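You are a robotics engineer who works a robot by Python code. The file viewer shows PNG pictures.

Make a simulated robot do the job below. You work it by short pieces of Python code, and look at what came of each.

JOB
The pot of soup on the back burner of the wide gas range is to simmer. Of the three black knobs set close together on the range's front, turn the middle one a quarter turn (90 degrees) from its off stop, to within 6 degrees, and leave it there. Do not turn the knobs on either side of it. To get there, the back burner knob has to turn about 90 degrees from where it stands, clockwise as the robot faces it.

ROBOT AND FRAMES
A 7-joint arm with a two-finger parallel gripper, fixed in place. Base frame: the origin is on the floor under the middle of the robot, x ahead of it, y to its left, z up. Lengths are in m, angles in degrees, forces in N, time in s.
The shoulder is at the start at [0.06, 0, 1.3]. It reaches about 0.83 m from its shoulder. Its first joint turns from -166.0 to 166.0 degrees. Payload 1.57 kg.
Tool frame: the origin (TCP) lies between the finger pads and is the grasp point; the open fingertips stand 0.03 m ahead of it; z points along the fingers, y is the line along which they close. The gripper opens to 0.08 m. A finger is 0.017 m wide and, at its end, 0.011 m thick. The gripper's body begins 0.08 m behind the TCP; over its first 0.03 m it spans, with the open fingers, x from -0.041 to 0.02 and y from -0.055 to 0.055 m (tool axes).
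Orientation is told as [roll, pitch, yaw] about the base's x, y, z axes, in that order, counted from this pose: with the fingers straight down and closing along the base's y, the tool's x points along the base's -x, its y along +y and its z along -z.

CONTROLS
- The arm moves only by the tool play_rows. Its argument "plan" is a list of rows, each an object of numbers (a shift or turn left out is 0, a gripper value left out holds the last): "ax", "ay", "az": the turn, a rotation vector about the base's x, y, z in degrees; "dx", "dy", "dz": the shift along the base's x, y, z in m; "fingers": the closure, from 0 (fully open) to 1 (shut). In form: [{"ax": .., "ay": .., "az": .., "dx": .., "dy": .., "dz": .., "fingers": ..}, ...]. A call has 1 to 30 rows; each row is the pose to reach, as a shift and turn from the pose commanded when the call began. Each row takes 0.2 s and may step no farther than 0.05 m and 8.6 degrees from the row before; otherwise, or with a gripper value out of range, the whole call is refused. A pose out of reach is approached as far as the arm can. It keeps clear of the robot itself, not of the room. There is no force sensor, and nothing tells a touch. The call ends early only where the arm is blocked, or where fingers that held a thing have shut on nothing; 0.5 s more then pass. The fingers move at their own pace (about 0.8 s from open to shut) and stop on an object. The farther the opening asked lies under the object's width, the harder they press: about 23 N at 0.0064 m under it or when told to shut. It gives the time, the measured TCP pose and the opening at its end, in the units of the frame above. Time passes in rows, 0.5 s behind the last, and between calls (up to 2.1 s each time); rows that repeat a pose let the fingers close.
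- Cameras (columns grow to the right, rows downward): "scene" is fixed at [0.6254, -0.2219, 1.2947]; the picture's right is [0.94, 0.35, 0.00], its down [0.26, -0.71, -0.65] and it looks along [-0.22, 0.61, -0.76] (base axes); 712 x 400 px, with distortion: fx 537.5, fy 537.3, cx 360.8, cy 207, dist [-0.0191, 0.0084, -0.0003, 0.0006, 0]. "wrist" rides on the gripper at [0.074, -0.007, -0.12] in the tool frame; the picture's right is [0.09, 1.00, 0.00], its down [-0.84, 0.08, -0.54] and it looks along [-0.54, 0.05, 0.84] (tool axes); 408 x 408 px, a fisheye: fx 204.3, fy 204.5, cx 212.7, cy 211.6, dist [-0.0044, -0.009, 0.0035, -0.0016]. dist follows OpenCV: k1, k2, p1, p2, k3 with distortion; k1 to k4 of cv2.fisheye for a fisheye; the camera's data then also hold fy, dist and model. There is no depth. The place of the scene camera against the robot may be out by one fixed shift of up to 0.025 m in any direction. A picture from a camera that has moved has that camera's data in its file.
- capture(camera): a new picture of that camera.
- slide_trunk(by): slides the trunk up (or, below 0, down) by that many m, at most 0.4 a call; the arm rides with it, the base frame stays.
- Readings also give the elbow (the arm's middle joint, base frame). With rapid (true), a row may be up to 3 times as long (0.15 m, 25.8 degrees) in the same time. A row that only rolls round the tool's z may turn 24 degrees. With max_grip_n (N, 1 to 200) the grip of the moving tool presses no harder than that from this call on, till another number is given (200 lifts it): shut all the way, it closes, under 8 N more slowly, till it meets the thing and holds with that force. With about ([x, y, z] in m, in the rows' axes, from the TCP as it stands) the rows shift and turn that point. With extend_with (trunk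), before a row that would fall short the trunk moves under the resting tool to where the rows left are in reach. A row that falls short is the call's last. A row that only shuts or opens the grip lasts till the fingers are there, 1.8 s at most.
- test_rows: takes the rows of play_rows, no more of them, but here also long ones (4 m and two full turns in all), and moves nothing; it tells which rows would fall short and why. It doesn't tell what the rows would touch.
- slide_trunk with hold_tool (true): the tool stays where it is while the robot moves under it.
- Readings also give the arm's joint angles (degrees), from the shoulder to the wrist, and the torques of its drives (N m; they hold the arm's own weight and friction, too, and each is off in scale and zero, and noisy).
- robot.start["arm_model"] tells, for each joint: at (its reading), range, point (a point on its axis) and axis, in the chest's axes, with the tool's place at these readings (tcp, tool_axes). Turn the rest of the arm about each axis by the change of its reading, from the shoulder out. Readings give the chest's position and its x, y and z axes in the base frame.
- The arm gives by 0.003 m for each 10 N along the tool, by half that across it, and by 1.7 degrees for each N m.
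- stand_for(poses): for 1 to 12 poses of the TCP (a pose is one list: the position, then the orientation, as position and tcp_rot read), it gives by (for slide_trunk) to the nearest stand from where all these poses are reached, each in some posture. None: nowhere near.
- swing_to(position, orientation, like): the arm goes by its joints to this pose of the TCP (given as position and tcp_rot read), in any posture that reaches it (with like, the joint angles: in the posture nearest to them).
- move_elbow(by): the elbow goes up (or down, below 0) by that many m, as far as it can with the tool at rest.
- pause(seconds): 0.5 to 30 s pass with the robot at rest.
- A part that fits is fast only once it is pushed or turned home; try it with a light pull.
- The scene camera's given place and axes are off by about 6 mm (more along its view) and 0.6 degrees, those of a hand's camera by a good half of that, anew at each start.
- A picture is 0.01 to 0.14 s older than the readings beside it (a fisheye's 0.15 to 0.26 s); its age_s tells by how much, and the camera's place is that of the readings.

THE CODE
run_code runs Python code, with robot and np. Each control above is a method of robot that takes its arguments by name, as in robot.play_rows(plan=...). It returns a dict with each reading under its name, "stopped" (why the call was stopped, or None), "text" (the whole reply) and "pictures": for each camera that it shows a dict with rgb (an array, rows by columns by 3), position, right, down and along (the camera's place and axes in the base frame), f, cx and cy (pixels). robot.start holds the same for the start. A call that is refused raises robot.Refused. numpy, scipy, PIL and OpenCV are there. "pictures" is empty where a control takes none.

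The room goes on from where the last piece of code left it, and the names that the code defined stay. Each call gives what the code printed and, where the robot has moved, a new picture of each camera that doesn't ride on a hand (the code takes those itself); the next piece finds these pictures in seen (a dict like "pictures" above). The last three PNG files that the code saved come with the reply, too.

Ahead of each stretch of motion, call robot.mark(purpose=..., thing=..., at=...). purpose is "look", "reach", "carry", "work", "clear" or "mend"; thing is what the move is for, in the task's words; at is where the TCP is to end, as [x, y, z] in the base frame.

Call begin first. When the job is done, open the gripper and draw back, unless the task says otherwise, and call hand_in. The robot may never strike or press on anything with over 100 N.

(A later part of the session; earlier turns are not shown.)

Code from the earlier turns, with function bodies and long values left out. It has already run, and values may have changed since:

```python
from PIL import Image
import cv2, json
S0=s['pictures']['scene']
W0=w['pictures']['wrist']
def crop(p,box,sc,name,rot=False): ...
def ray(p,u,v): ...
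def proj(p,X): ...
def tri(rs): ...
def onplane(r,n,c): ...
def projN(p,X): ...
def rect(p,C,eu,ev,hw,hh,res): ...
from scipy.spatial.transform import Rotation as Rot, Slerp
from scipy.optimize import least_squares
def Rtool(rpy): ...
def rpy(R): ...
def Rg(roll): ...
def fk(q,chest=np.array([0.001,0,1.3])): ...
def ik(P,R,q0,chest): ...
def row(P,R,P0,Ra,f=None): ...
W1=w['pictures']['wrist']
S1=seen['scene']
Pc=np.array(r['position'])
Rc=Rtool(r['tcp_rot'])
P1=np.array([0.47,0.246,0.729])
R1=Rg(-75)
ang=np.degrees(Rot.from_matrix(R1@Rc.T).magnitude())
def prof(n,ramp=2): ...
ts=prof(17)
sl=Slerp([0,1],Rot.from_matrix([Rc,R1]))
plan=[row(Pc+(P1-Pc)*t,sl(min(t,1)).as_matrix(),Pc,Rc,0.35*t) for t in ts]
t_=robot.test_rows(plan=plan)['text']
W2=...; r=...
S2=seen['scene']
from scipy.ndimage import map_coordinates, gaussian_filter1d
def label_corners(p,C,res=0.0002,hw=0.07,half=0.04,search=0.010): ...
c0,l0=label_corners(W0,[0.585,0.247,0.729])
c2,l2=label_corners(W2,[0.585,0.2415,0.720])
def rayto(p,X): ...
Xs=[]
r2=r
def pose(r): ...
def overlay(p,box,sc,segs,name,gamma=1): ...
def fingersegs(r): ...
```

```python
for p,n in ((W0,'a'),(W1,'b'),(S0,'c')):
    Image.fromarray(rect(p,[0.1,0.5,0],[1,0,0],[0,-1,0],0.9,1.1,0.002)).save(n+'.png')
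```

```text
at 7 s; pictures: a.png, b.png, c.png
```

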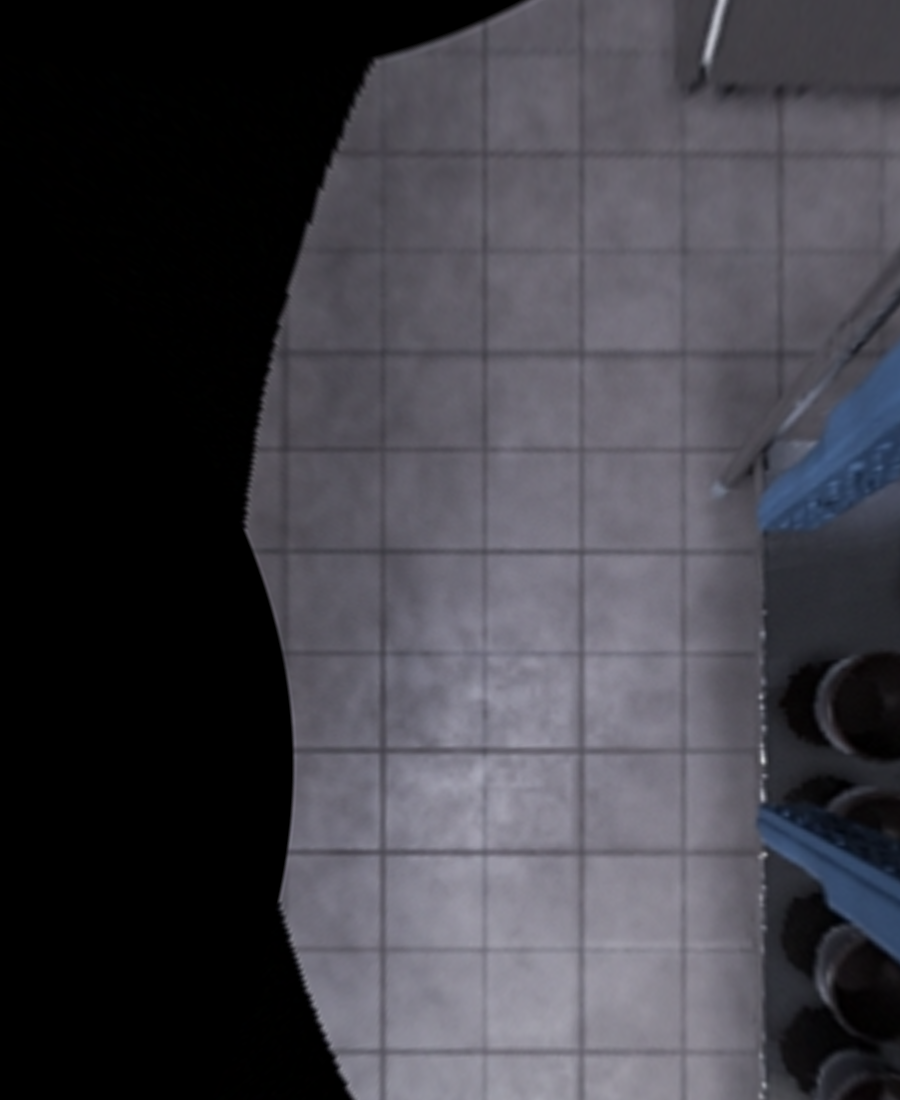

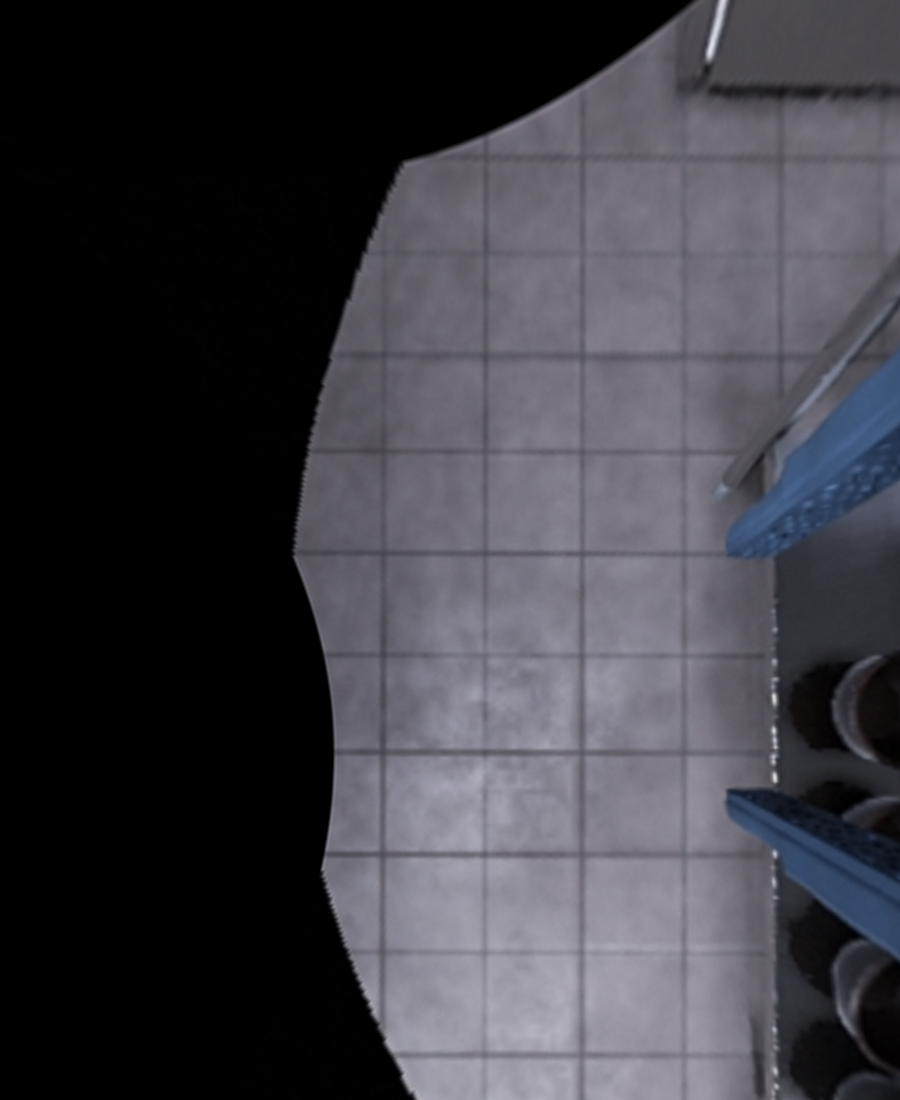

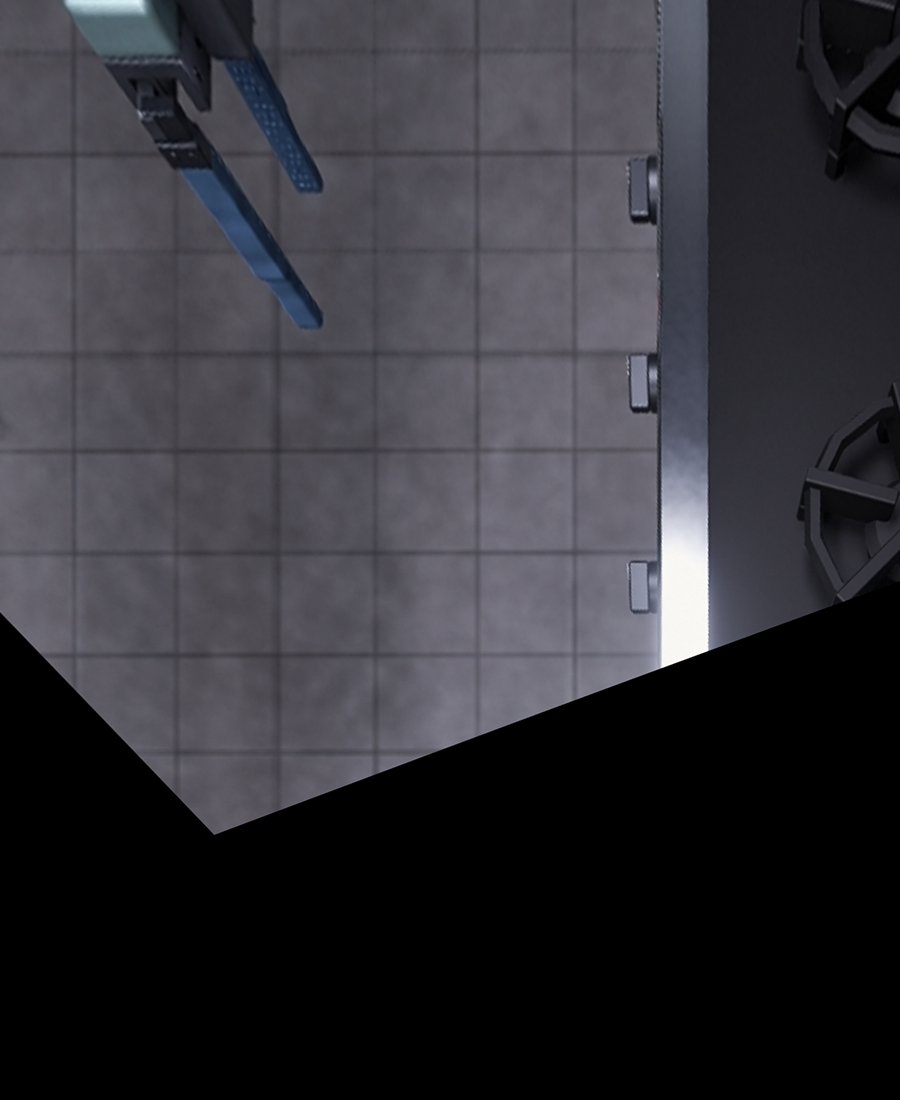

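```python
r1=dict(position=[0.3731,0.2283,0.7258],tcp_rot=[0,0,-0.1],grip_width=0.0798)
def shifted(p,dp=(0,0,0),dr=(0,0,0)):
    q=dict(p);R=Rot.from_rotvec(dr).as_matrix();q['position']=p['position']+np.array(dp)
    for k in('right','down','along'):q[k]=R@p[k]
    return q
overlay(shifted(S0,[.02,0,0]),(235,80,315,160),12,fingersegs(robot.start),'a.png',0.7)
overlay(shifted(S1,[.02,0,0]),(250,165,330,245),12,fingersegs(r1),'b.png',0.7)
overlay(shifted(S2,[.02,0,0]),(350,175,460,250),12,fingersegs(r2),'c.png',0.7)
```

```text
at 7 s; pictures: a.png, b.png, c.png
```

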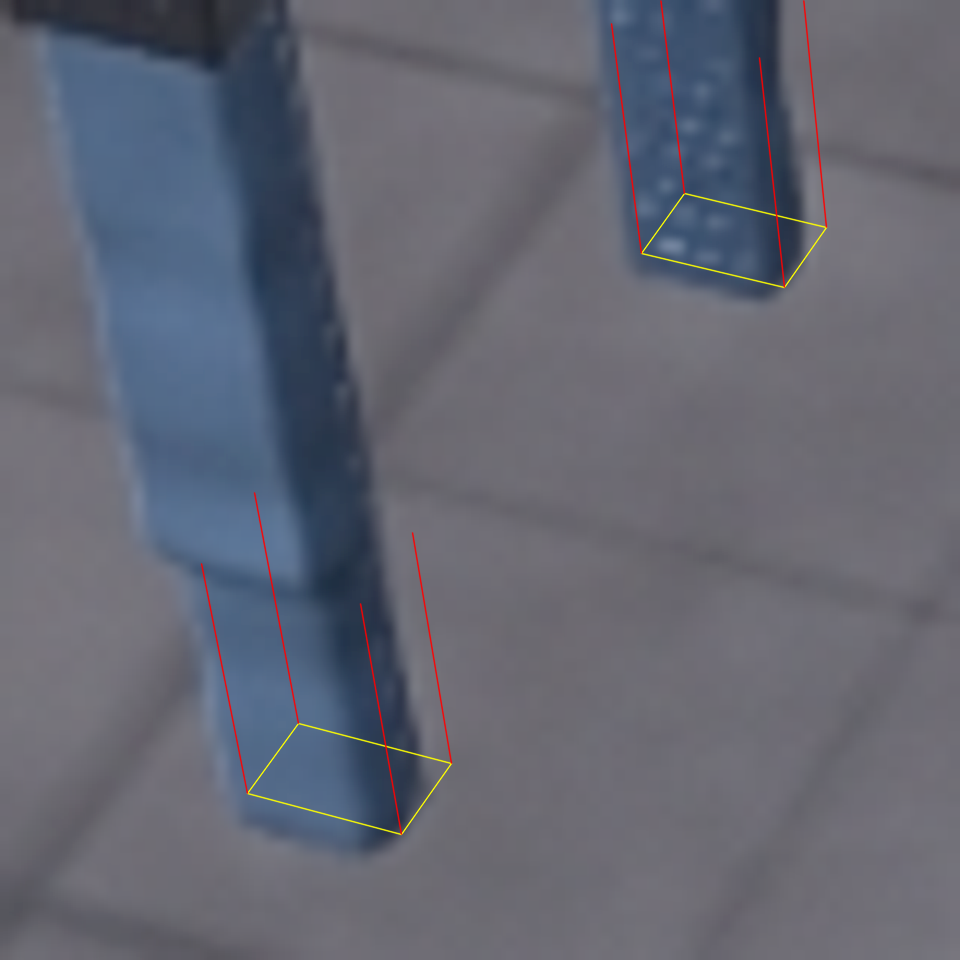

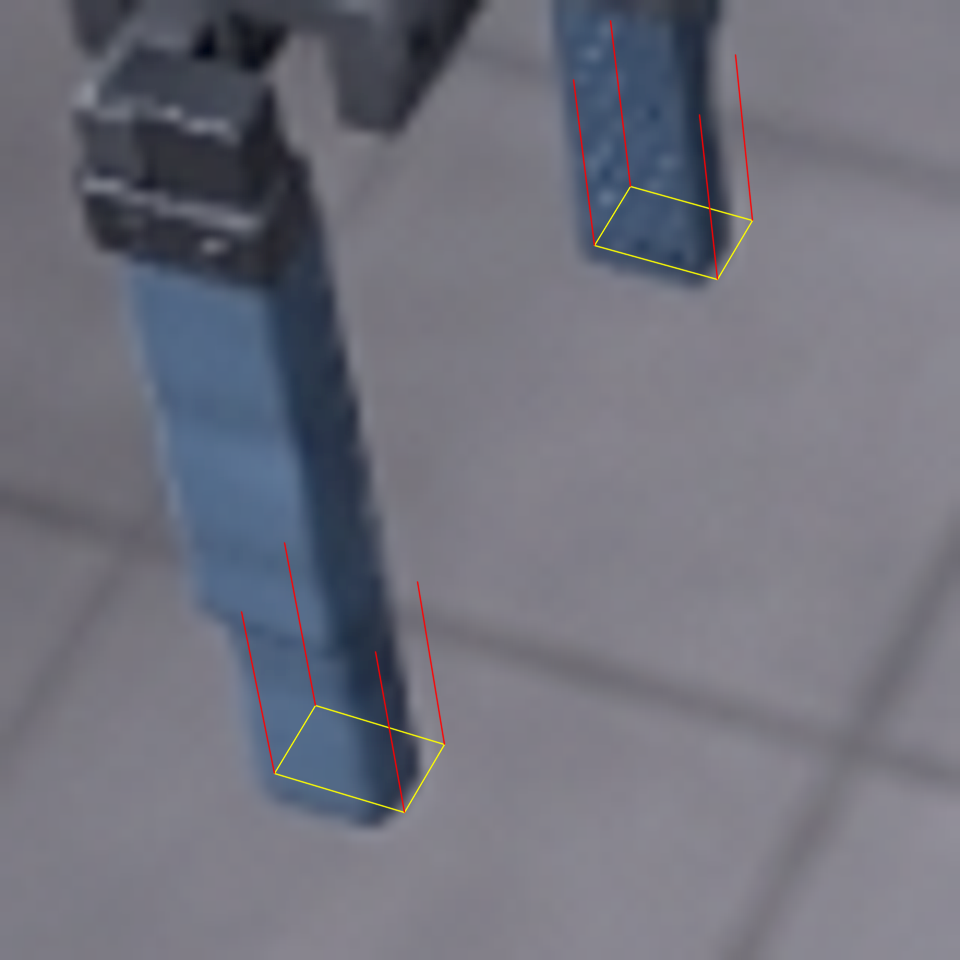

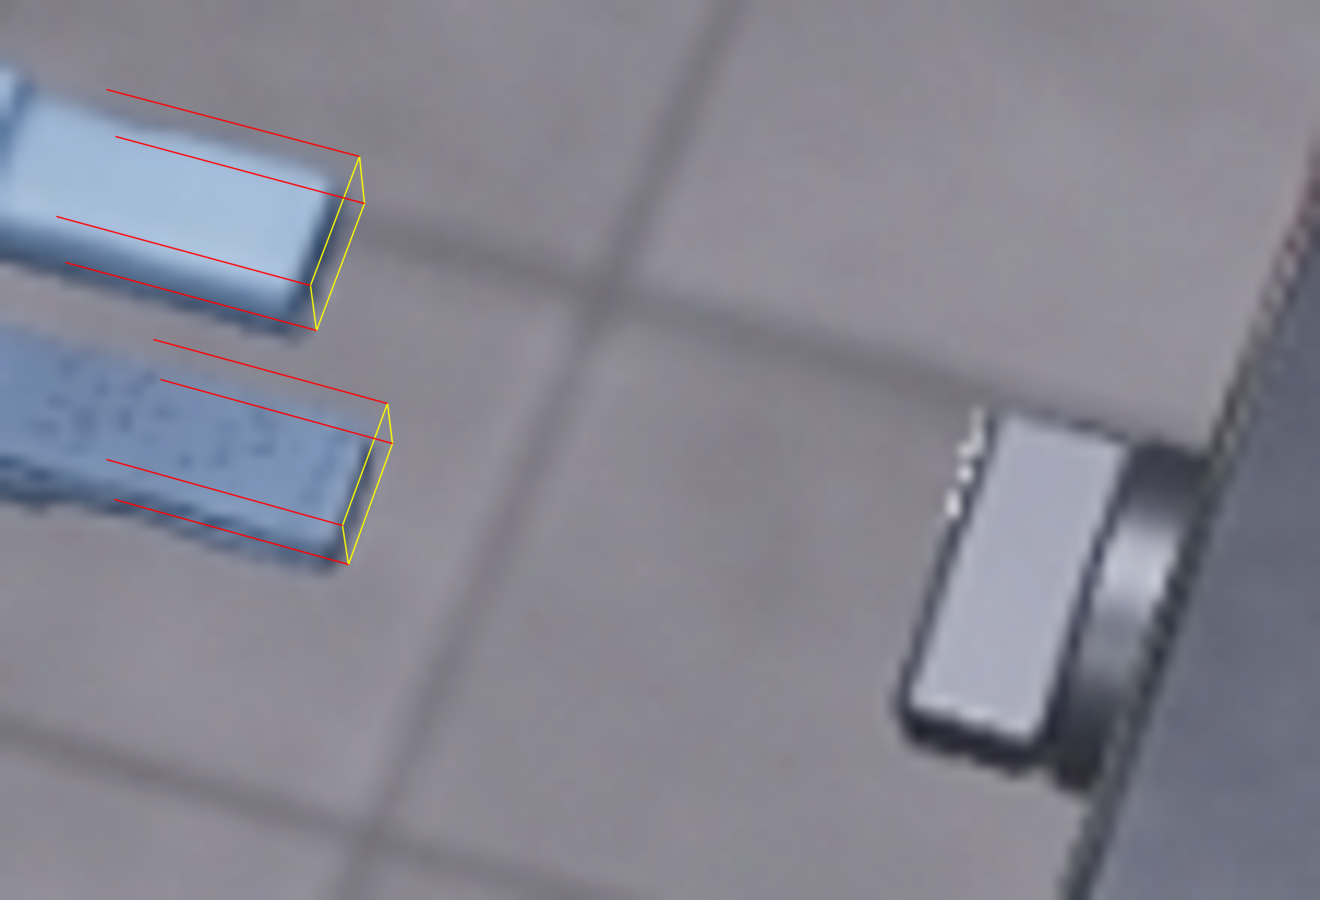

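```python
from scipy.ndimage import gaussian_filter
def floor_obs(p,xs,ys,ok):
    im=rect(p,[0.1,0.5,0],[1,0,0],[0,-1,0],0.9,1.1,0.002).astype(float).mean(2);out=[]
    def valley(pr):
        g=gaussian_filter1d(pr,2.5,order=2,mode='nearest');k=8+np.argmax(g[8:-8])
        return k+0.5*(g[k-1]-g[k+1])/(g[k-1]-2*g[k]+g[k+1])
    for i,x in xs.items():
        for j,y in ys.items():
            if not ok(x,y):continue
            u=x-18+valley(im[y-25:y+26,x-18:x+19].mean(0));v=y-18+valley(im[y-18:y+19,x-25:x+26].mean(1))
            X=np.array([0.1-0.9+u*.002,0.5+1.1-v*.002,0]);out.append((i,j,proj(p,X)))
    return out
ys=dict(enumerate([154,251,353,450,551,653,750,853,950,1052]))
fo={'W0':floor_obs(W0,{3:384,4:486,5:582,6:684},ys,lambda x,y:not(x<400 and(y<200 or y>1000))),
    'W1':floor_obs(W1,{3:384,4:486,5:582,6:684},{k:v+2 for k,v in ys.items()},lambda x,y:not(x<400 and(y<300 or y>900))),
    'S':floor_obs(S0,{0:74,1:177,2:277,3:376,4:477,5:575},ys,lambda x,y:y<700 and not(y>600 and (x<100 or x>600)) and not(y<400 and 150<x<330))}
Ssh=shifted(S0,[.02,0,0])
reads={'W0':robot.start,'W1':r1,'W2':r2};pics={'W0':W0,'W1':W1,'W2':W2}
tipobs=[]
for k,s,off in (('W0',-1,(-19,27)),('W0',1,(-15,19)),('W1',-1,(-20,19)),('W1',1,(-16,12)),('W2',-1,(-19,15)),('W2',1,(-16,16))):
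    P,R=pose(reads[k]);t=np.array([0,s*(reads[k]['grip_width']/2+.0055),.03])
    tipobs.append((k,t,proj(Ssh,P+R@t)+np.array(off)/12))
# dial plates
sg=np.array([[1,1],[-1,1],[-1,-1],[1,-1]])
lab=[('W0',0,i,proj(W0,c0[i]),0.5) for i in range(4)]+[('W2',0,i,proj(W2,c2[i]),0.25) for i in range(4)]
cR,l=label_corners(W2,[0.585,0.2415-0.168,0.720]);print(cR,l)
cL,l=label_corners(W2,[0.585,0.2415+0.168,0.720]);print(cL,l)
Image.fromarray(rect(W2,[0.585,0.24,0.72],[0,-1,0],[0,0,-1],0.25,0.08,0.0004)).save('a.png')
Image.fromarray(rect(W0,[0.585,0.34,0.72],[0,-1,0],[0,0,-1],0.35,0.1,0.0005)).save('b.png')
```

```text
[[0.585  0.1116 0.7598]
 [0.585  0.0432 0.7596]
 [0.585  0.0437 0.6798]
 [0.585  0.1117 0.68  ]] {'top': np.float64(0.17), 'bot': np.float64(0.22), 'left': np.float64(-0.09), 'right': np.float64(-0.37)}
[[0.585  0.4404 0.7608]
 [0.585  0.3613 0.7604]
 [0.585  0.3611 0.6891]
 [0.585  0.4418 0.6788]] {'top': np.float64(0.24), 'bot': np.float64(-7.25), 'left': np.float64(-0.95), 'right': np.float64(0.1)}
at 7 s; pictures: a.png, b.png
```

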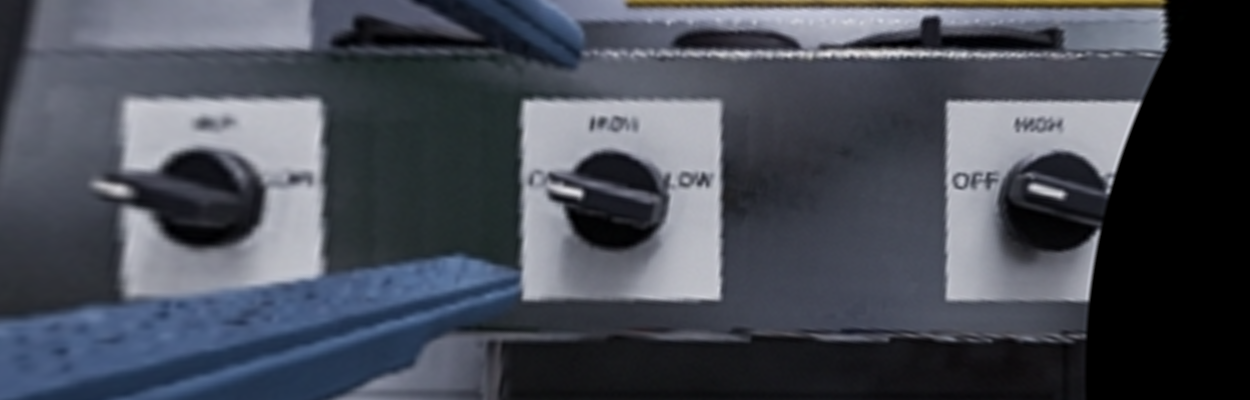

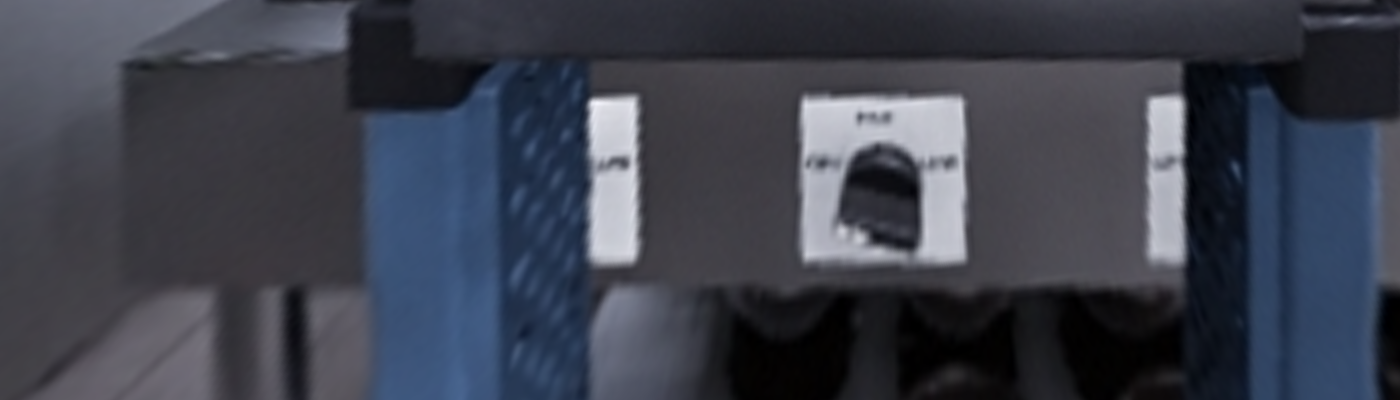

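```python
def rp(p,C,hw,hh,res,u,v): return proj(p,np.array(C)+[0,hw-u*res,hh-v*res])
f0=lambda u,v:rp(W0,[0.585,0.34,0.72],.35,.1,.0005,u,v)
f2=lambda u,v:rp(W2,[0.585,0.24,0.72],.25,.08,.0004,u,v)
lab=lab[:8]+[('W2',1,0,proj(W2,cR[0]),.3),('W2',1,3,proj(W2,cR[3]),.3),('W2',2,0,proj(W2,cL[0]),.3),('W2',2,1,proj(W2,cL[1]),.3),
 ('W0',2,1,f0(639,95),.5),('W0',2,2,f0(639,263),.5),('W0',1,0,f0(1147,95),.5),('W0',1,3,f0(1147,264),.5)]
cp=lambda u,v,s,x,y:np.array([u/s+x-.5,v/s+y-.5])
ptr=[('S',0,cp(968,465,12,350,175),.5),('W0',0,cp(570,283,14,180,230),.5),('W2',0,cp(407,697,14,190,120),.4),('W2',1,cp(357,235,14,165,0),.4),('W2',2,f2(112,187),.5),('S',2,cp(357,102,4,370,110),.8)]
# fingertip (inner edge, camera side) in wrist pictures
wt=[('W2',-1,cp(325,105,8,140,160)),('W2',1,cp(852,152,8,140,160)),('W0',-1,cp(266,82,7,125,160)),('W0',1,cp(968,145,7,125,160))]
def camR(p):
    U,_,V=np.linalg.svd(np.stack([p['right'],p['down'],p['along']],1));return U@V
def fit(verbose=True):
    keys=list(pics)
    tm=np.mean([pose(reads[k])[1].T@(pics[k]['position']-pose(reads[k])[0]) for k in keys],0)
    Rm=Rot.from_matrix([pose(reads[k])[1].T@camR(pics[k]) for k in keys]).mean().as_matrix()
    init=dict(s=np.r_[.02,0,0,0,0,0],m=np.zeros(6),fx=np.array([-.63,-.43,-.23,-.03,.17,.365,.57]),fy=1.6-.002*np.array(list(ys.values())),yaw=np.zeros(2),
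              L=np.array([.6,.248,.72,.085,.07,.415]),K=np.array([-.03,.012,.002]),g=np.zeros(1))
    for k in keys:init[k]=np.zeros(6)
    names=list(init);cs=np.cumsum([0]+[len(init[n]) for n in names])
    def un(x):return {n:x[cs[i]:cs[i+1]] for i,n in enumerate(names)}
    def cams(v):
        c={'S':shifted(S0,v['s'][:3],v['s'][3:])};tp={};pr=[]
        for k in keys:
            P,R=pose(reads[k]);P=P+v[k][:3];R=Rot.from_rotvec(v[k][3:]).as_matrix()@R;tp[k]=(P,R)
            pr+=[v[k][:3]/.0007,v[k][3:]/.0025,(P+R@tm-pics[k]['position'])/.001,Rot.from_matrix(R@Rm@camR(pics[k]).T).as_rotvec()/.0025]
            q=dict(pics[k]);q['position']=P+R@(tm+v['m'][:3]);M=R@Rot.from_rotvec(v['m'][3:]).as_matrix()@Rm
            q['right'],q['down'],q['along']=M.T;c[k]=q
        return c,tp,pr
    def res(x,parts=False):
        v=un(x);c,tp,pr=cams(v);o={}
        o['prior']=np.concatenate(pr+[v['s'][:3]/.018,v['s'][3:]/.008,v['m'][:3]/.003,v['m'][3:]/.005,v['g']/.001])
        Rz=Rot.from_euler('z',v['yaw'][0]).as_matrix();Rr=Rot.from_euler('z',v['yaw'][1]).as_matrix()
        o['floor']=np.concatenate([((projN(c[k],np.array([[v['fx'][i],v['fy'][j],0] for i,j,_ in ob])@Rz.T)-np.array([u for _,_,u in ob]))/.5).ravel() for k,ob in fo.items()])
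        L=v['L'];C=[L[:3]+Rr@[0,y-L[1],0] for y in (L[1],L[4],L[5])]
        o['lab']=np.concatenate([(projN(c[k],C[n]+Rr@np.r_[0,sg[i]*L[3]/2])-u)/s for k,n,i,u,s in lab])
        o['ptr']=np.concatenate([(projN(c[k],C[n]+Rr@v['K'])-u)/s for k,n,u,s in ptr])
        o['tip']=np.concatenate([(projN(c['S'],tp[k][0]+tp[k][1]@t)-u)/.5 for k,t,u in tipobs])
        o['wt']=np.concatenate([(projN(c[k],tp[k][0]+tp[k][1]@[.0085,s*(reads[k]['grip_width']/2+v['g'][0]),.03])-u)/1. for k,s,u in wt])
        return o if parts else np.concatenate(list(o.values()))
    s=least_squares(res,np.concatenate([init[n] for n in names]),loss='soft_l1',x_scale=.001)
    v=un(s.x);sd=un(np.sqrt(np.diag(np.linalg.pinv(s.jac.T@s.jac))))
    if verbose:
        for n in names:
            if n not in('fx','fy'):print(n,v[n],'+-',sd[n])
        for n,e in res(s.x,True).items():print(n,round(np.sqrt(np.mean(e**2)),2),round(abs(e).max(),2))
    return (v,)+cams(v)[:2]
v,cam,tp=fit()
xf=v['L'][0]+v['K'][0]
for nm,uv in (('front',cp(897,700,12,350,175)),('bar back',cp(1040,742,12,350,175)),('bar back far',cp(1132,442,12,350,175))):
    print(nm,onplane(ray(cam['S'],*uv),[0,0,1],v['L'][2]+.003))
im=rect(cam['W2'],[xf,v['L'][1],v['L'][2]],[0,-1,0],[0,0,-1],0.04,0.04,0.0001);im=(255*(im/255.)**.6).astype(np.uint8)
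cv2.line(im,(400,0),(400,800),(255,0,0));cv2.line(im,(0,400),(800,400),(255,0,0));Image.fromarray(im).save('a.png')
```

```text
s [ 0.0209  0.0052 -0.001  -0.0021  0.0021 -0.0006] +- [0.0016 0.0019 0.0019 0.0016 0.0015 0.0021]
m [-0.0016  0.0004 -0.0003 -0.0019 -0.0033 -0.0015] +- [0.0008 0.0005 0.0012 0.0021 0.0022 0.0018]
yaw [-0.0002  0.002 ] +- [0.0021 0.0042]
L [0.6006 0.2494 0.7199 0.0852 0.0682 0.4201] +- [0.0012 0.0007 0.0007 0.0007 0.0015 0.0015]
K [-0.0299  0.0125  0.0032] +- [0.0008 0.0004 0.0004]
g [0.001] +- [0.0005]
W0 [ 0.0003  0.0001 -0.0007  0.0005 -0.0004  0.0002] +- [0.0005 0.0005 0.0006 0.0014 0.0013 0.0013]
W1 [-0.     -0.0003  0.0004  0.0004 -0.0007  0.0003] +- [0.0005 0.0005 0.0006 0.0014 0.0013 0.0013]
W2 [-0.0005  0.0001  0.0001  0.0004 -0.0006 -0.0008] +- [0.0006 0.0005 0.0005 0.0017 0.0017 0.0018]
prior 0.44 1.16
floor 0.14 0.54
lab 0.57 1.25
ptr 0.56 1.23
tip 0.31 0.5
wt 0.26 0.49
front [0.5723 0.2268 0.7229]
bar back [0.5888 0.2266 0.7229]
bar back far [0.5875 0.2725 0.7229]
at 7 s; pictures: a.png
```

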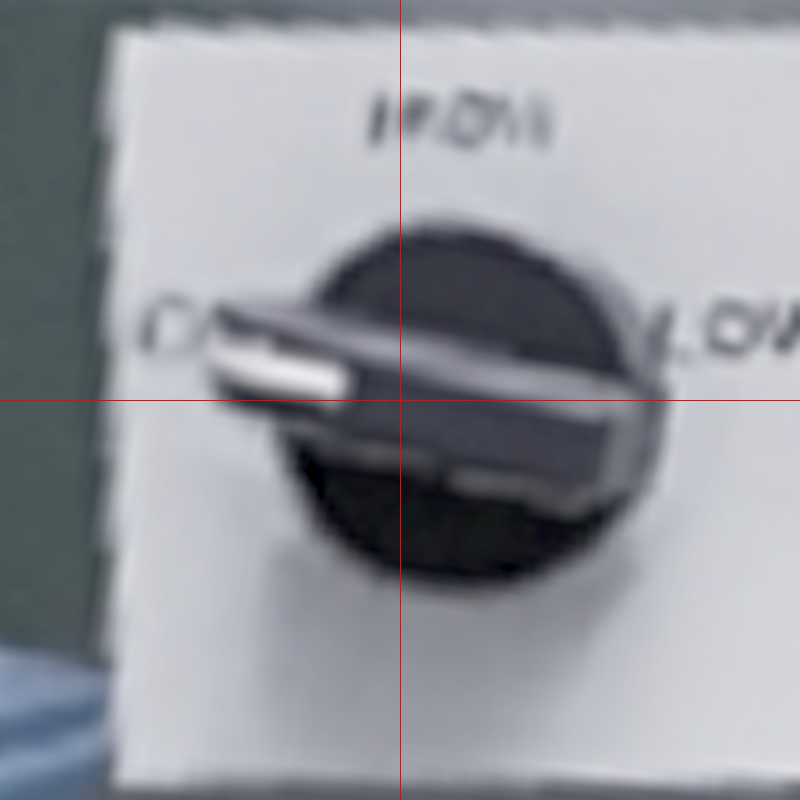

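```python
def bar_angle(p,C,a0,span=12,l0=-0.014,l1=0.014):
    # angle of the pointer, clockwise from the robot's left
    best=[]
    g=p['rgb'].astype(float).mean(2)
    for a in np.arange(a0-span,a0+span,.25):
        e=np.array([0,np.cos(np.radians(a)),np.sin(np.radians(a))]);n=np.array([0,-e[2],e[1]])
        X=np.array(C)+np.linspace(l0,l1,60)[:,None,None]*e+np.linspace(-.009,.009,60)[None,:,None]*n
        m=projN(p,X);I=np.minimum(map_coordinates(g,[m[...,1],m[...,0]],order=3),110)
        best.append((np.sum(np.diff(I.mean(0))**2),a))
    return max(best)[1]
KC=np.array([0.5715,0.2494,0.7199])
print(bar_angle(cam['W2'],KC,12,l0=-.018,l1=.004),bar_angle(cam['W2'],KC,12,l0=-.018,l1=.010),bar_angle(cam['W2'],[.5715,.0682,.7199],12,l0=-.008,l1=.018))
im=rect(cam['W2'],[xf,.0682,.7199],[0,-1,0],[0,0,-1],0.04,0.04,0.0001);im=(255*(im/255.)**.6).astype(np.uint8)
im2=rect(cam['W2'],KC,[0,-1,0],[0,0,-1],0.04,0.04,0.0001);im2=(255*(im2/255.)**.6).astype(np.uint8)
for i in(im,im2):
    for o in(-60,0,60):cv2.line(i,(0,400-85+o),(800,400+85+o),(255,0,0))
Image.fromarray(np.hstack([im2,im])).save('a.png')
```

```text
14.25 15.5 16.0
at 7 s; pictures: a.png
```

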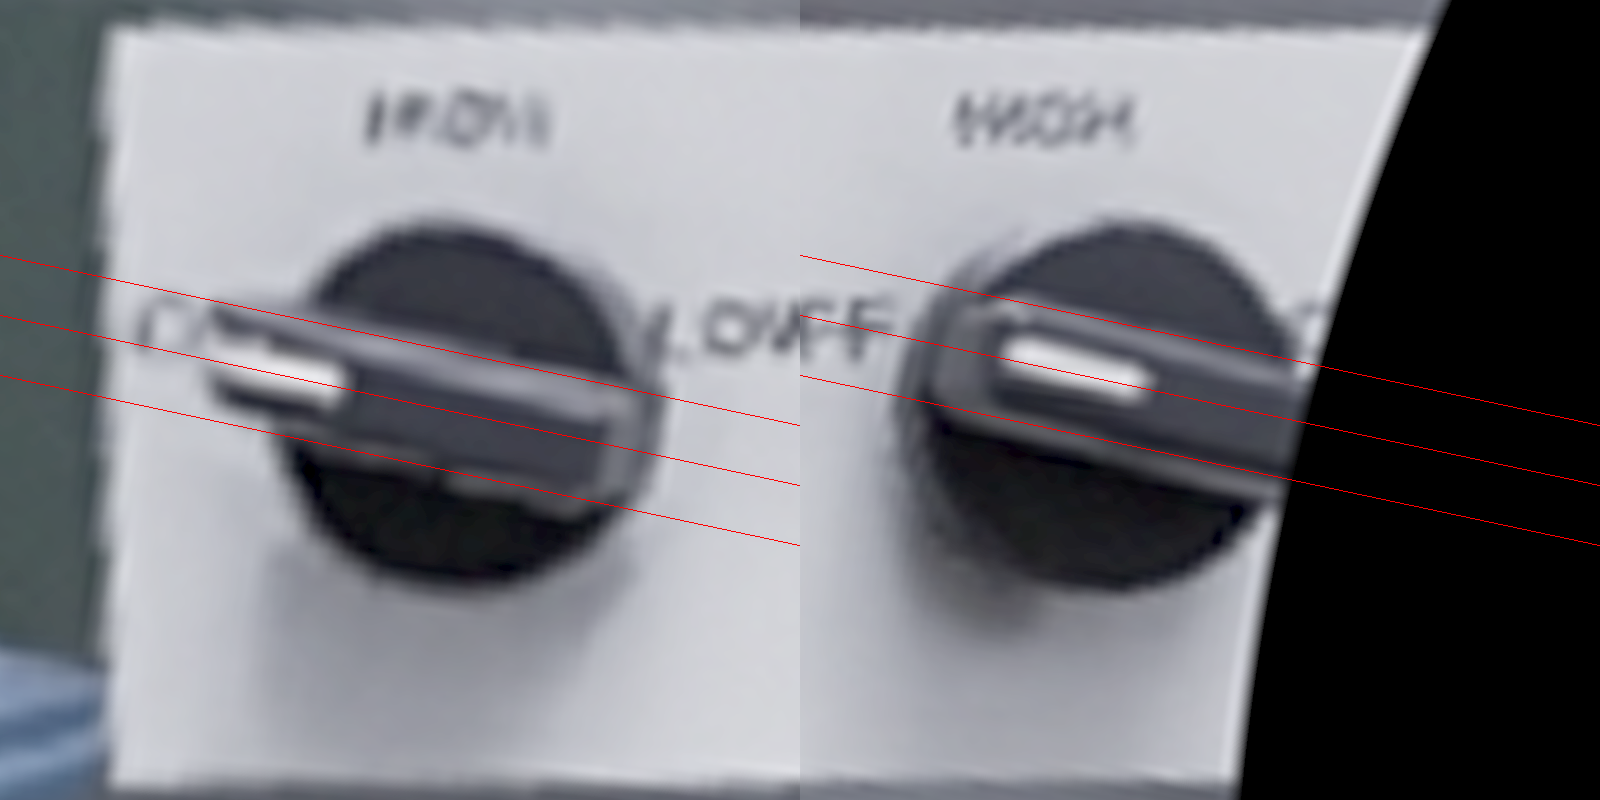

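```python
PG=np.array([0.5545,0.2494,0.7199])
robot.mark(purpose='reach',thing='middle black knob (back burner knob)',at=PG.tolist())
d=PG-tp['W2'][0];print(d)
plan=[dict(dx=float(d[0]*t),dy=float(d[1]*s),dz=float(d[2]*s),fingers=0.35+0.27*t) for t,s in ((.15,.3),(.42,.75),(.68,1),(.86,1),(.96,1),(1,1))]
r3=robot.play_rows(plan=plan);print(r3['text'])
W3=robot.capture(camera='wrist')['pictures']['wrist'];S3=robot.capture(camera='scene')['pictures']['scene']
crop(W3,(130,100,300,270),6,'a.png');crop(S3,(380,180,470,260),11,'b.png')
```

```text
[ 0.085   0.0036 -0.0075]
t: 8.2
position: [0.5556, 0.2487, 0.7213]
tcp_rot: [-89.7, -15.1, 90.0]
grip_width: 0.0301
joint angles: [-28.4, 13.5, -20.0, 56.8, -103.4, -49.3, 42.2]
joint torques: [-0.11, 8.4, 0.11, 4.73, -0.66, -0.54, -0.04]
elbow: [0.1392, 0.0544, 0.857]
joints allow a turn about the tool's z of: [130.0, -210.0]
trunk travel left (down, up): [-0.515, 0.475]
chest position: [0.0004, 0.0004, 1.1396]
chest axes: [[1.0, 0.0, 0.0], [0.0, 1.0, 0.0], [0.0, 0.0, 1.0]]
at 8 s; pictures: scene, a.png, b.png
```

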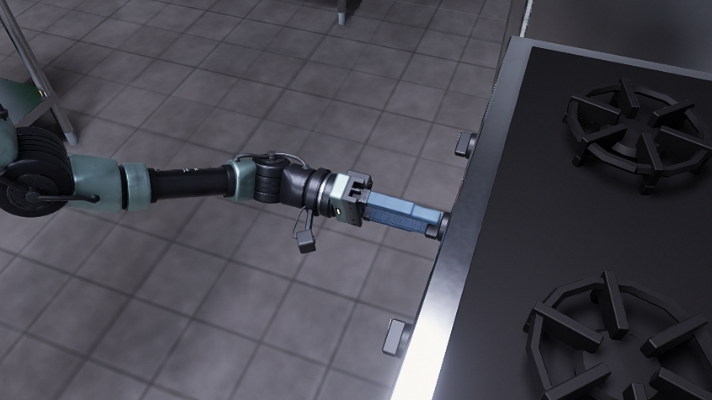

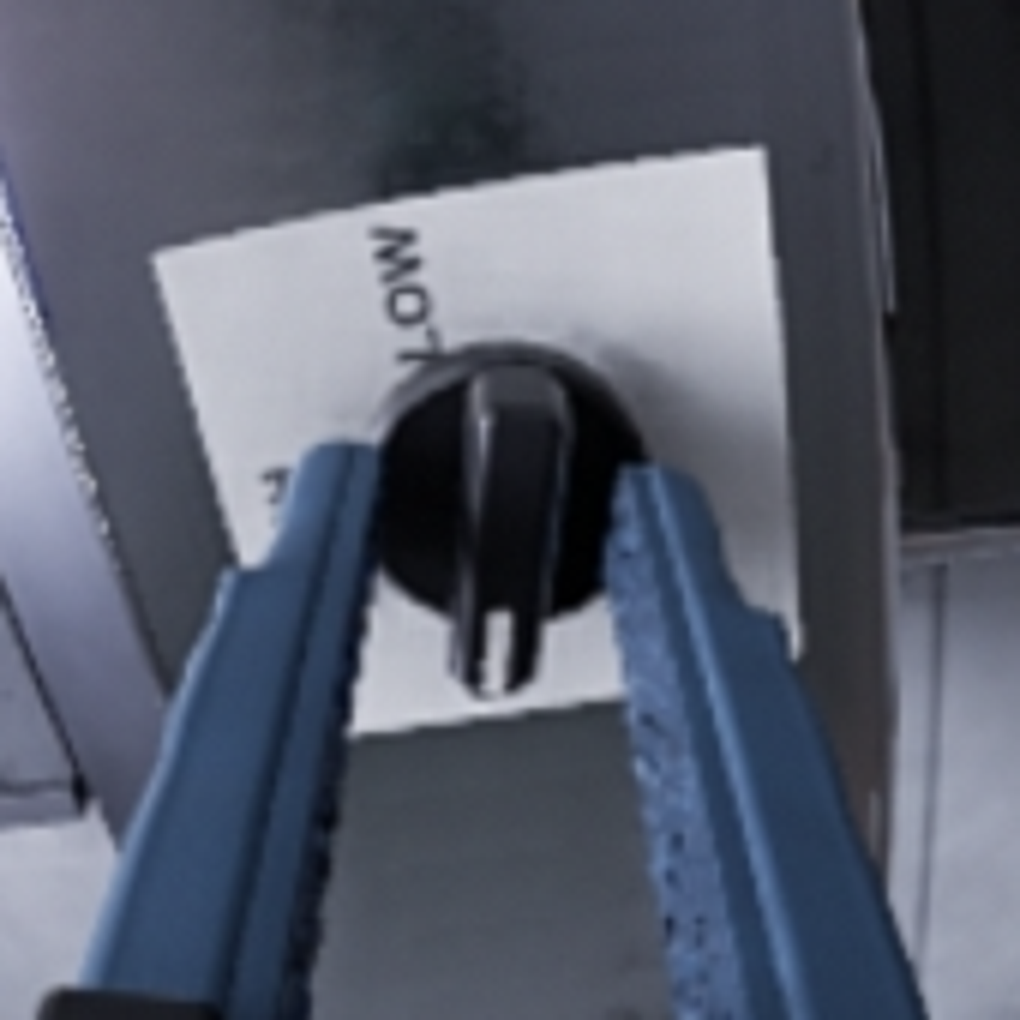

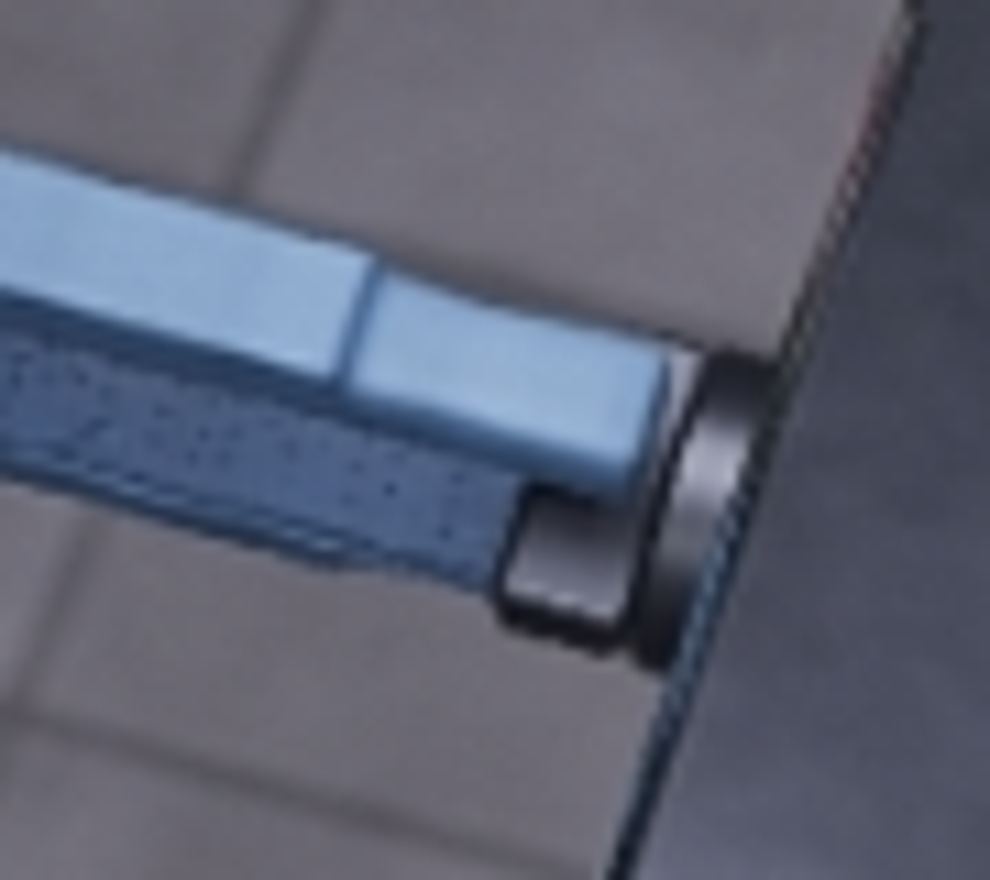

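```python
reads['W3']=r3;pics['W3']=W3
lab+= [('W3',0,1,cp(152,257,6,130,100),.3),('W3',0,2,cp(766,147,6,130,100),.3)]
wt+=[('W3',-1,cp(384,445,6,130,100)),('W3',1,cp(621,464,6,130,100))]
ptr+=[('W3',0,cp(496,653,6,130,100),.4)]
v,cam,tp=fit()
print(tp['W3'][0],tp['W3'][0]+tp['W3'][1]@[0,0,.03],rpy(tp['W3'][1]))
L=v['L'];KC=np.array([L[0]+v['K'][0],L[1],L[2]])
print('knob in tool',tp['W3'][1].T@(KC-tp['W3'][0]))
print(bar_angle(cam['W3'],KC,12,l0=-.016,l1=.004),bar_angle(cam['W3'],KC,12,l0=-.016,l1=.010))
ims=[]
for x in(KC[0],L[0]-.012):
    im=rect(cam['W3'],[x,L[1],L[2]],[0,-1,0],[0,0,-1],0.05,0.05,0.000125);im=(255*(im/255.)**.6).astype(np.uint8)
    cv2.circle(im,(400,400),160,(0,255,0));cv2.line(im,(400,0),(400,800),(255,0,0))
    for o in(-50,0,50):cv2.line(im,(0,400-107+o),(800,400+107+o),(255,0,0))
    ims.append(im)
Image.fromarray(np.hstack(ims)).save('a.png')
```

```text
s [ 0.0206  0.0058 -0.0013 -0.0022  0.0019 -0.0006] +- [0.0015 0.0018 0.0017 0.0016 0.0015 0.002 ]
m [-0.0017  0.0006  0.0002 -0.002  -0.0033 -0.0014] +- [0.0007 0.0005 0.001  0.0021 0.0021 0.0017]
yaw [-0.0002  0.0014] +- [0.0019 0.004 ]
L [0.5999 0.2495 0.72   0.0849 0.069  0.4196] +- [0.0009 0.0006 0.0005 0.0006 0.0012 0.0013]
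K [-0.0293  0.0122  0.0034] +- [0.0007 0.0004 0.0003]
g [0.0009] +- [0.0004]
W0 [ 0.0003  0.0002 -0.0007  0.0005 -0.0004  0.0002] +- [0.0005 0.0005 0.0006 0.0014 0.0013 0.0013]
W1 [-0.0001 -0.0002  0.0005  0.0005 -0.0006  0.0002] +- [0.0005 0.0005 0.0006 0.0014 0.0013 0.0013]
W2 [-0.0007  0.0002  0.0002  0.0003 -0.0008 -0.0004] +- [0.0005 0.0004 0.0004 0.0016 0.0017 0.0018]
W3 [ 0.0002 -0.0002 -0.     -0.      0.0001 -0.0002] +- [0.0005 0.0004 0.0004 0.0017 0.0017 0.0017]
prior 0.42 1.14
floor 0.14 0.53
lab 0.59 1.33
ptr 0.65 1.21
tip 0.3 0.48
wt 0.23 0.41
[0.5558 0.2485 0.7213] [0.5858 0.2485 0.7211] [-89.6952 -15.0998  89.986 ]
knob in tool [-0.0007  0.0014  0.0148]
15.5 15.0
at 8 s; pictures: a.png
```

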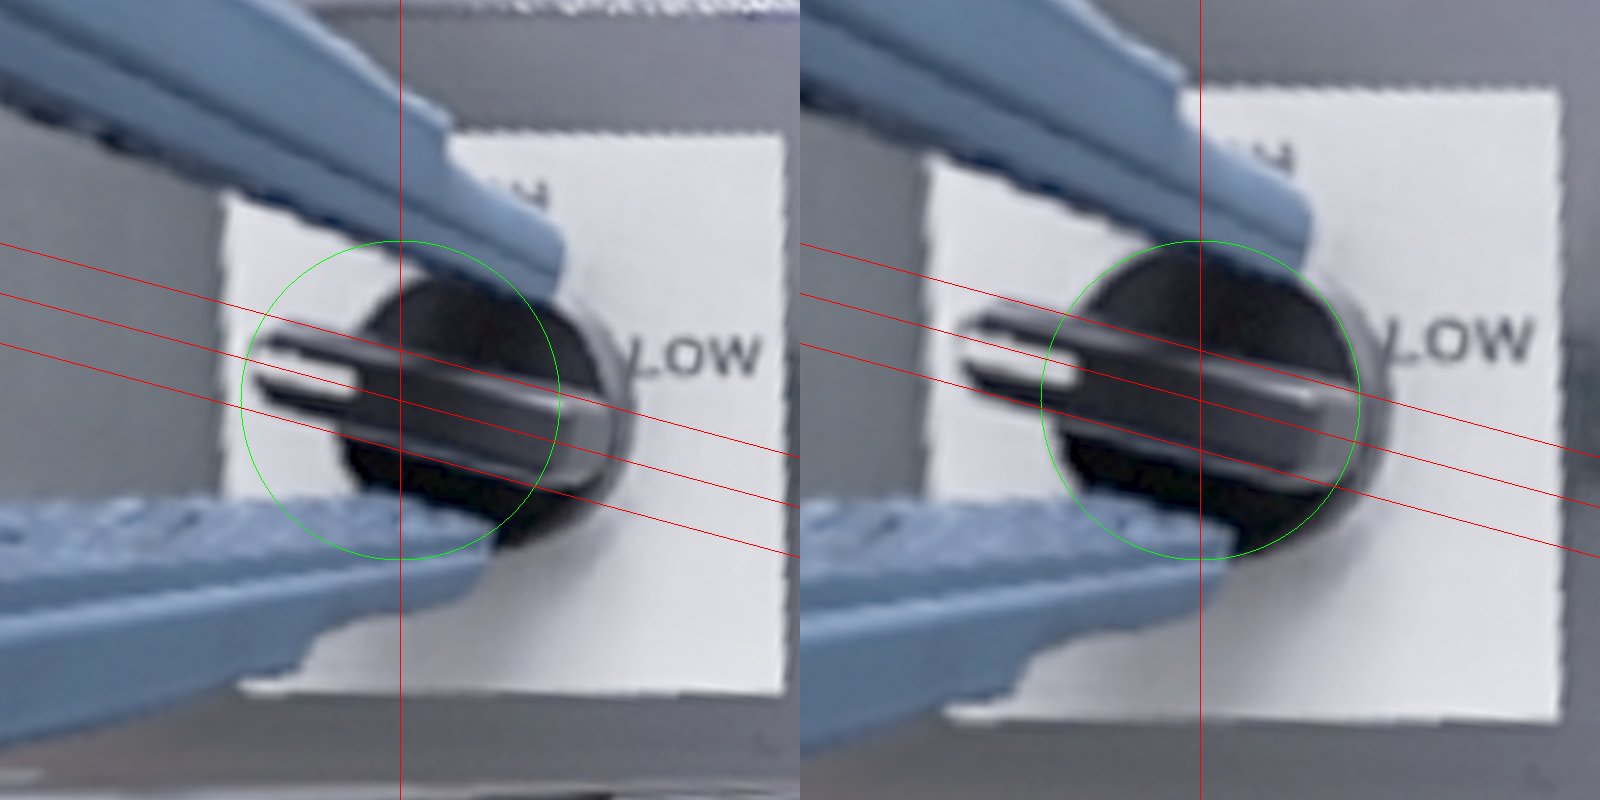

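```python
robot.mark(purpose='reach',thing='middle black knob (back burner knob)',at=[0.5553,0.2493,0.720])
r4=robot.play_rows(plan=[dict(dx=-.0004,dy=.0007,dz=-.0013,fingers=.75),dict(dx=-.0004,dy=.0007,dz=-.0013,fingers=1)]);print(r4['text'])
W4=robot.capture(camera='wrist')['pictures']['wrist'];S4=robot.capture(camera='scene')['pictures']['scene']
crop(W4,(130,100,300,270),6,'a.png');crop(S4,(380,180,470,260),11,'b.png')
turn=[dict(ax=float(90*t)) for t in prof(14)]
print(robot.test_rows(plan=turn)['text'])
```

```text
t: 8.9
position: [0.556, 0.2509, 0.7201]
tcp_rot: [-89.8, -15.1, 89.9]
grip_width: 0.0117
joint angles: [-28.6, 13.7, -20.1, 56.2, -103.5, -49.7, 42.6]
joint torques: [-0.48, 9.24, -0.01, 4.19, -0.68, -0.46, 0.04]
elbow: [0.1417, 0.0539, 0.8554]
joints allow a turn about the tool's z of: [130.0, -210.0]
trunk travel left (down, up): [-0.515, 0.475]
chest position: [0.0004, 0.0004, 1.1396]
chest axes: [[1.0, 0.0, 0.0], [0.0, 1.0, 0.0], [0.0, 0.0, 1.0]]
every row is in reach
at 9 s; pictures: scene, a.png, b.png
```

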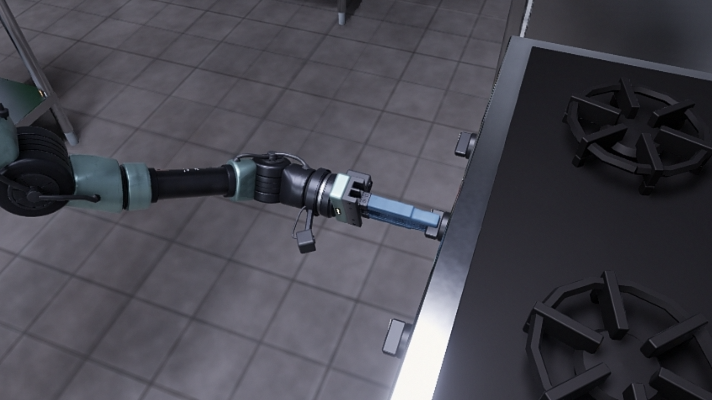

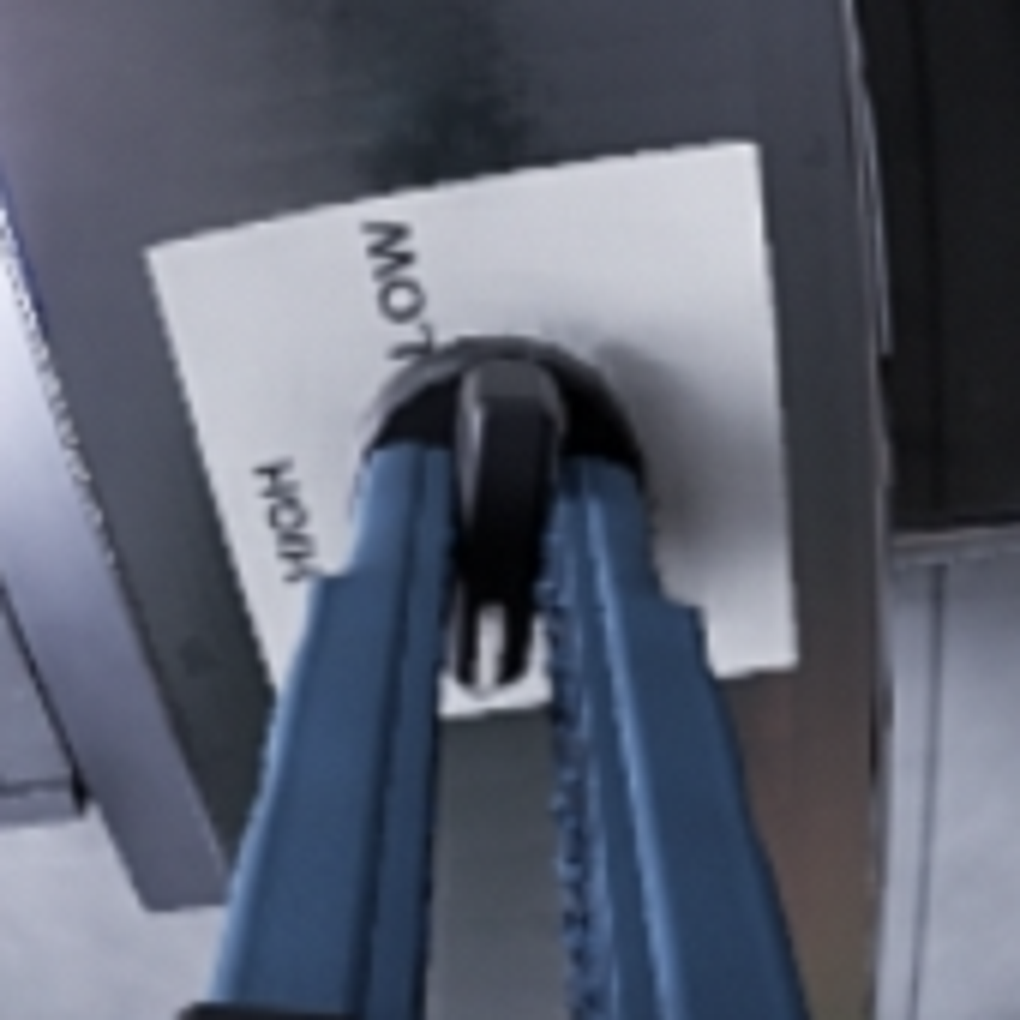

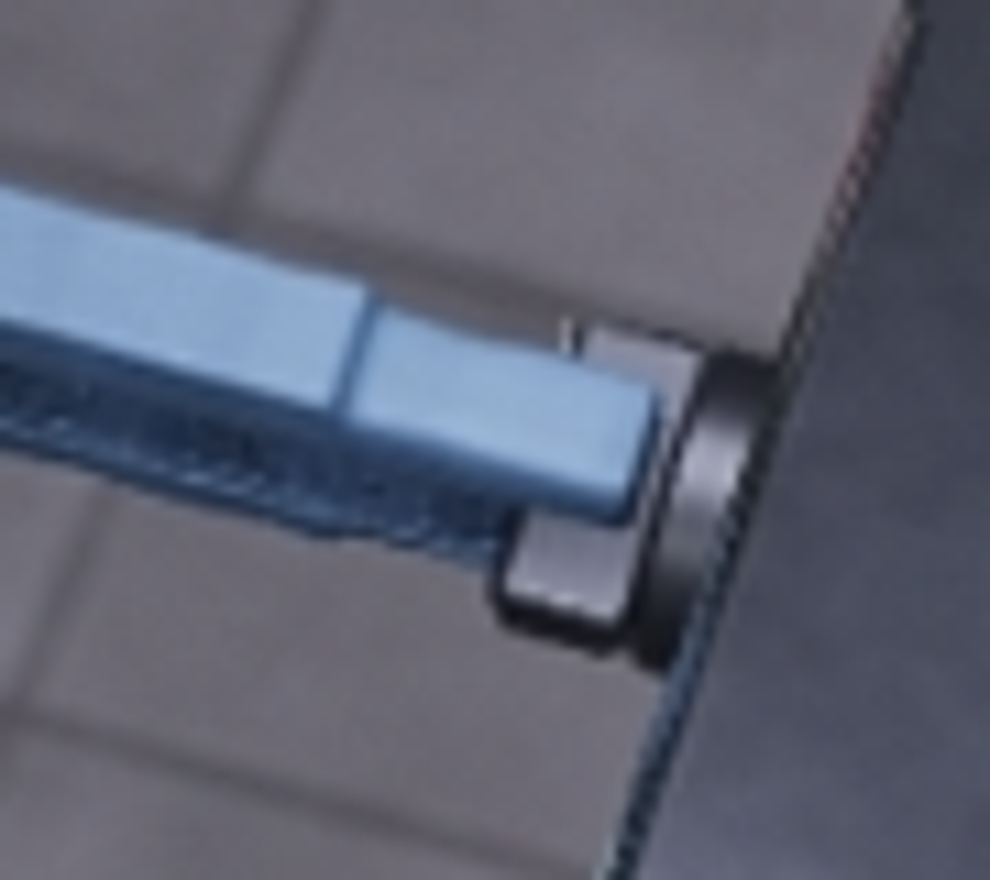

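```python
robot.mark(purpose='work',thing='middle black knob (back burner knob)',at=[0.5555,0.2495,0.720])
r5=robot.play_rows(plan=[dict(ax=a) for a in (4,11,18)]);print(r5['text'])
W5=robot.capture(camera='wrist')['pictures']['wrist']
crop(W5,(130,100,300,270),6,'a.png')
```

```text
t: 9.9
position: [0.556, 0.251, 0.72]
tcp_rot: [-90.0, -32.9, 90.0]
grip_width: 0.0117
joint angles: [-28.0, 14.0, -21.1, 55.7, -103.4, -50.2, 60.9]
joint torques: [-1.24, 8.71, -1.06, 4.36, -0.62, 0.22, 0.01]
elbow: [0.1466, 0.0549, 0.8569]
joints allow a turn about the tool's z of: [110.0, -230.0]
trunk travel left (down, up): [-0.515, 0.475]
chest position: [0.0003, 0.0002, 1.1396]
chest axes: [[1.0, 0.0, 0.0002], [0.0, 1.0, 0.0003], [-0.0002, -0.0003, 1.0]]
at 10 s; pictures: scene, a.png
```

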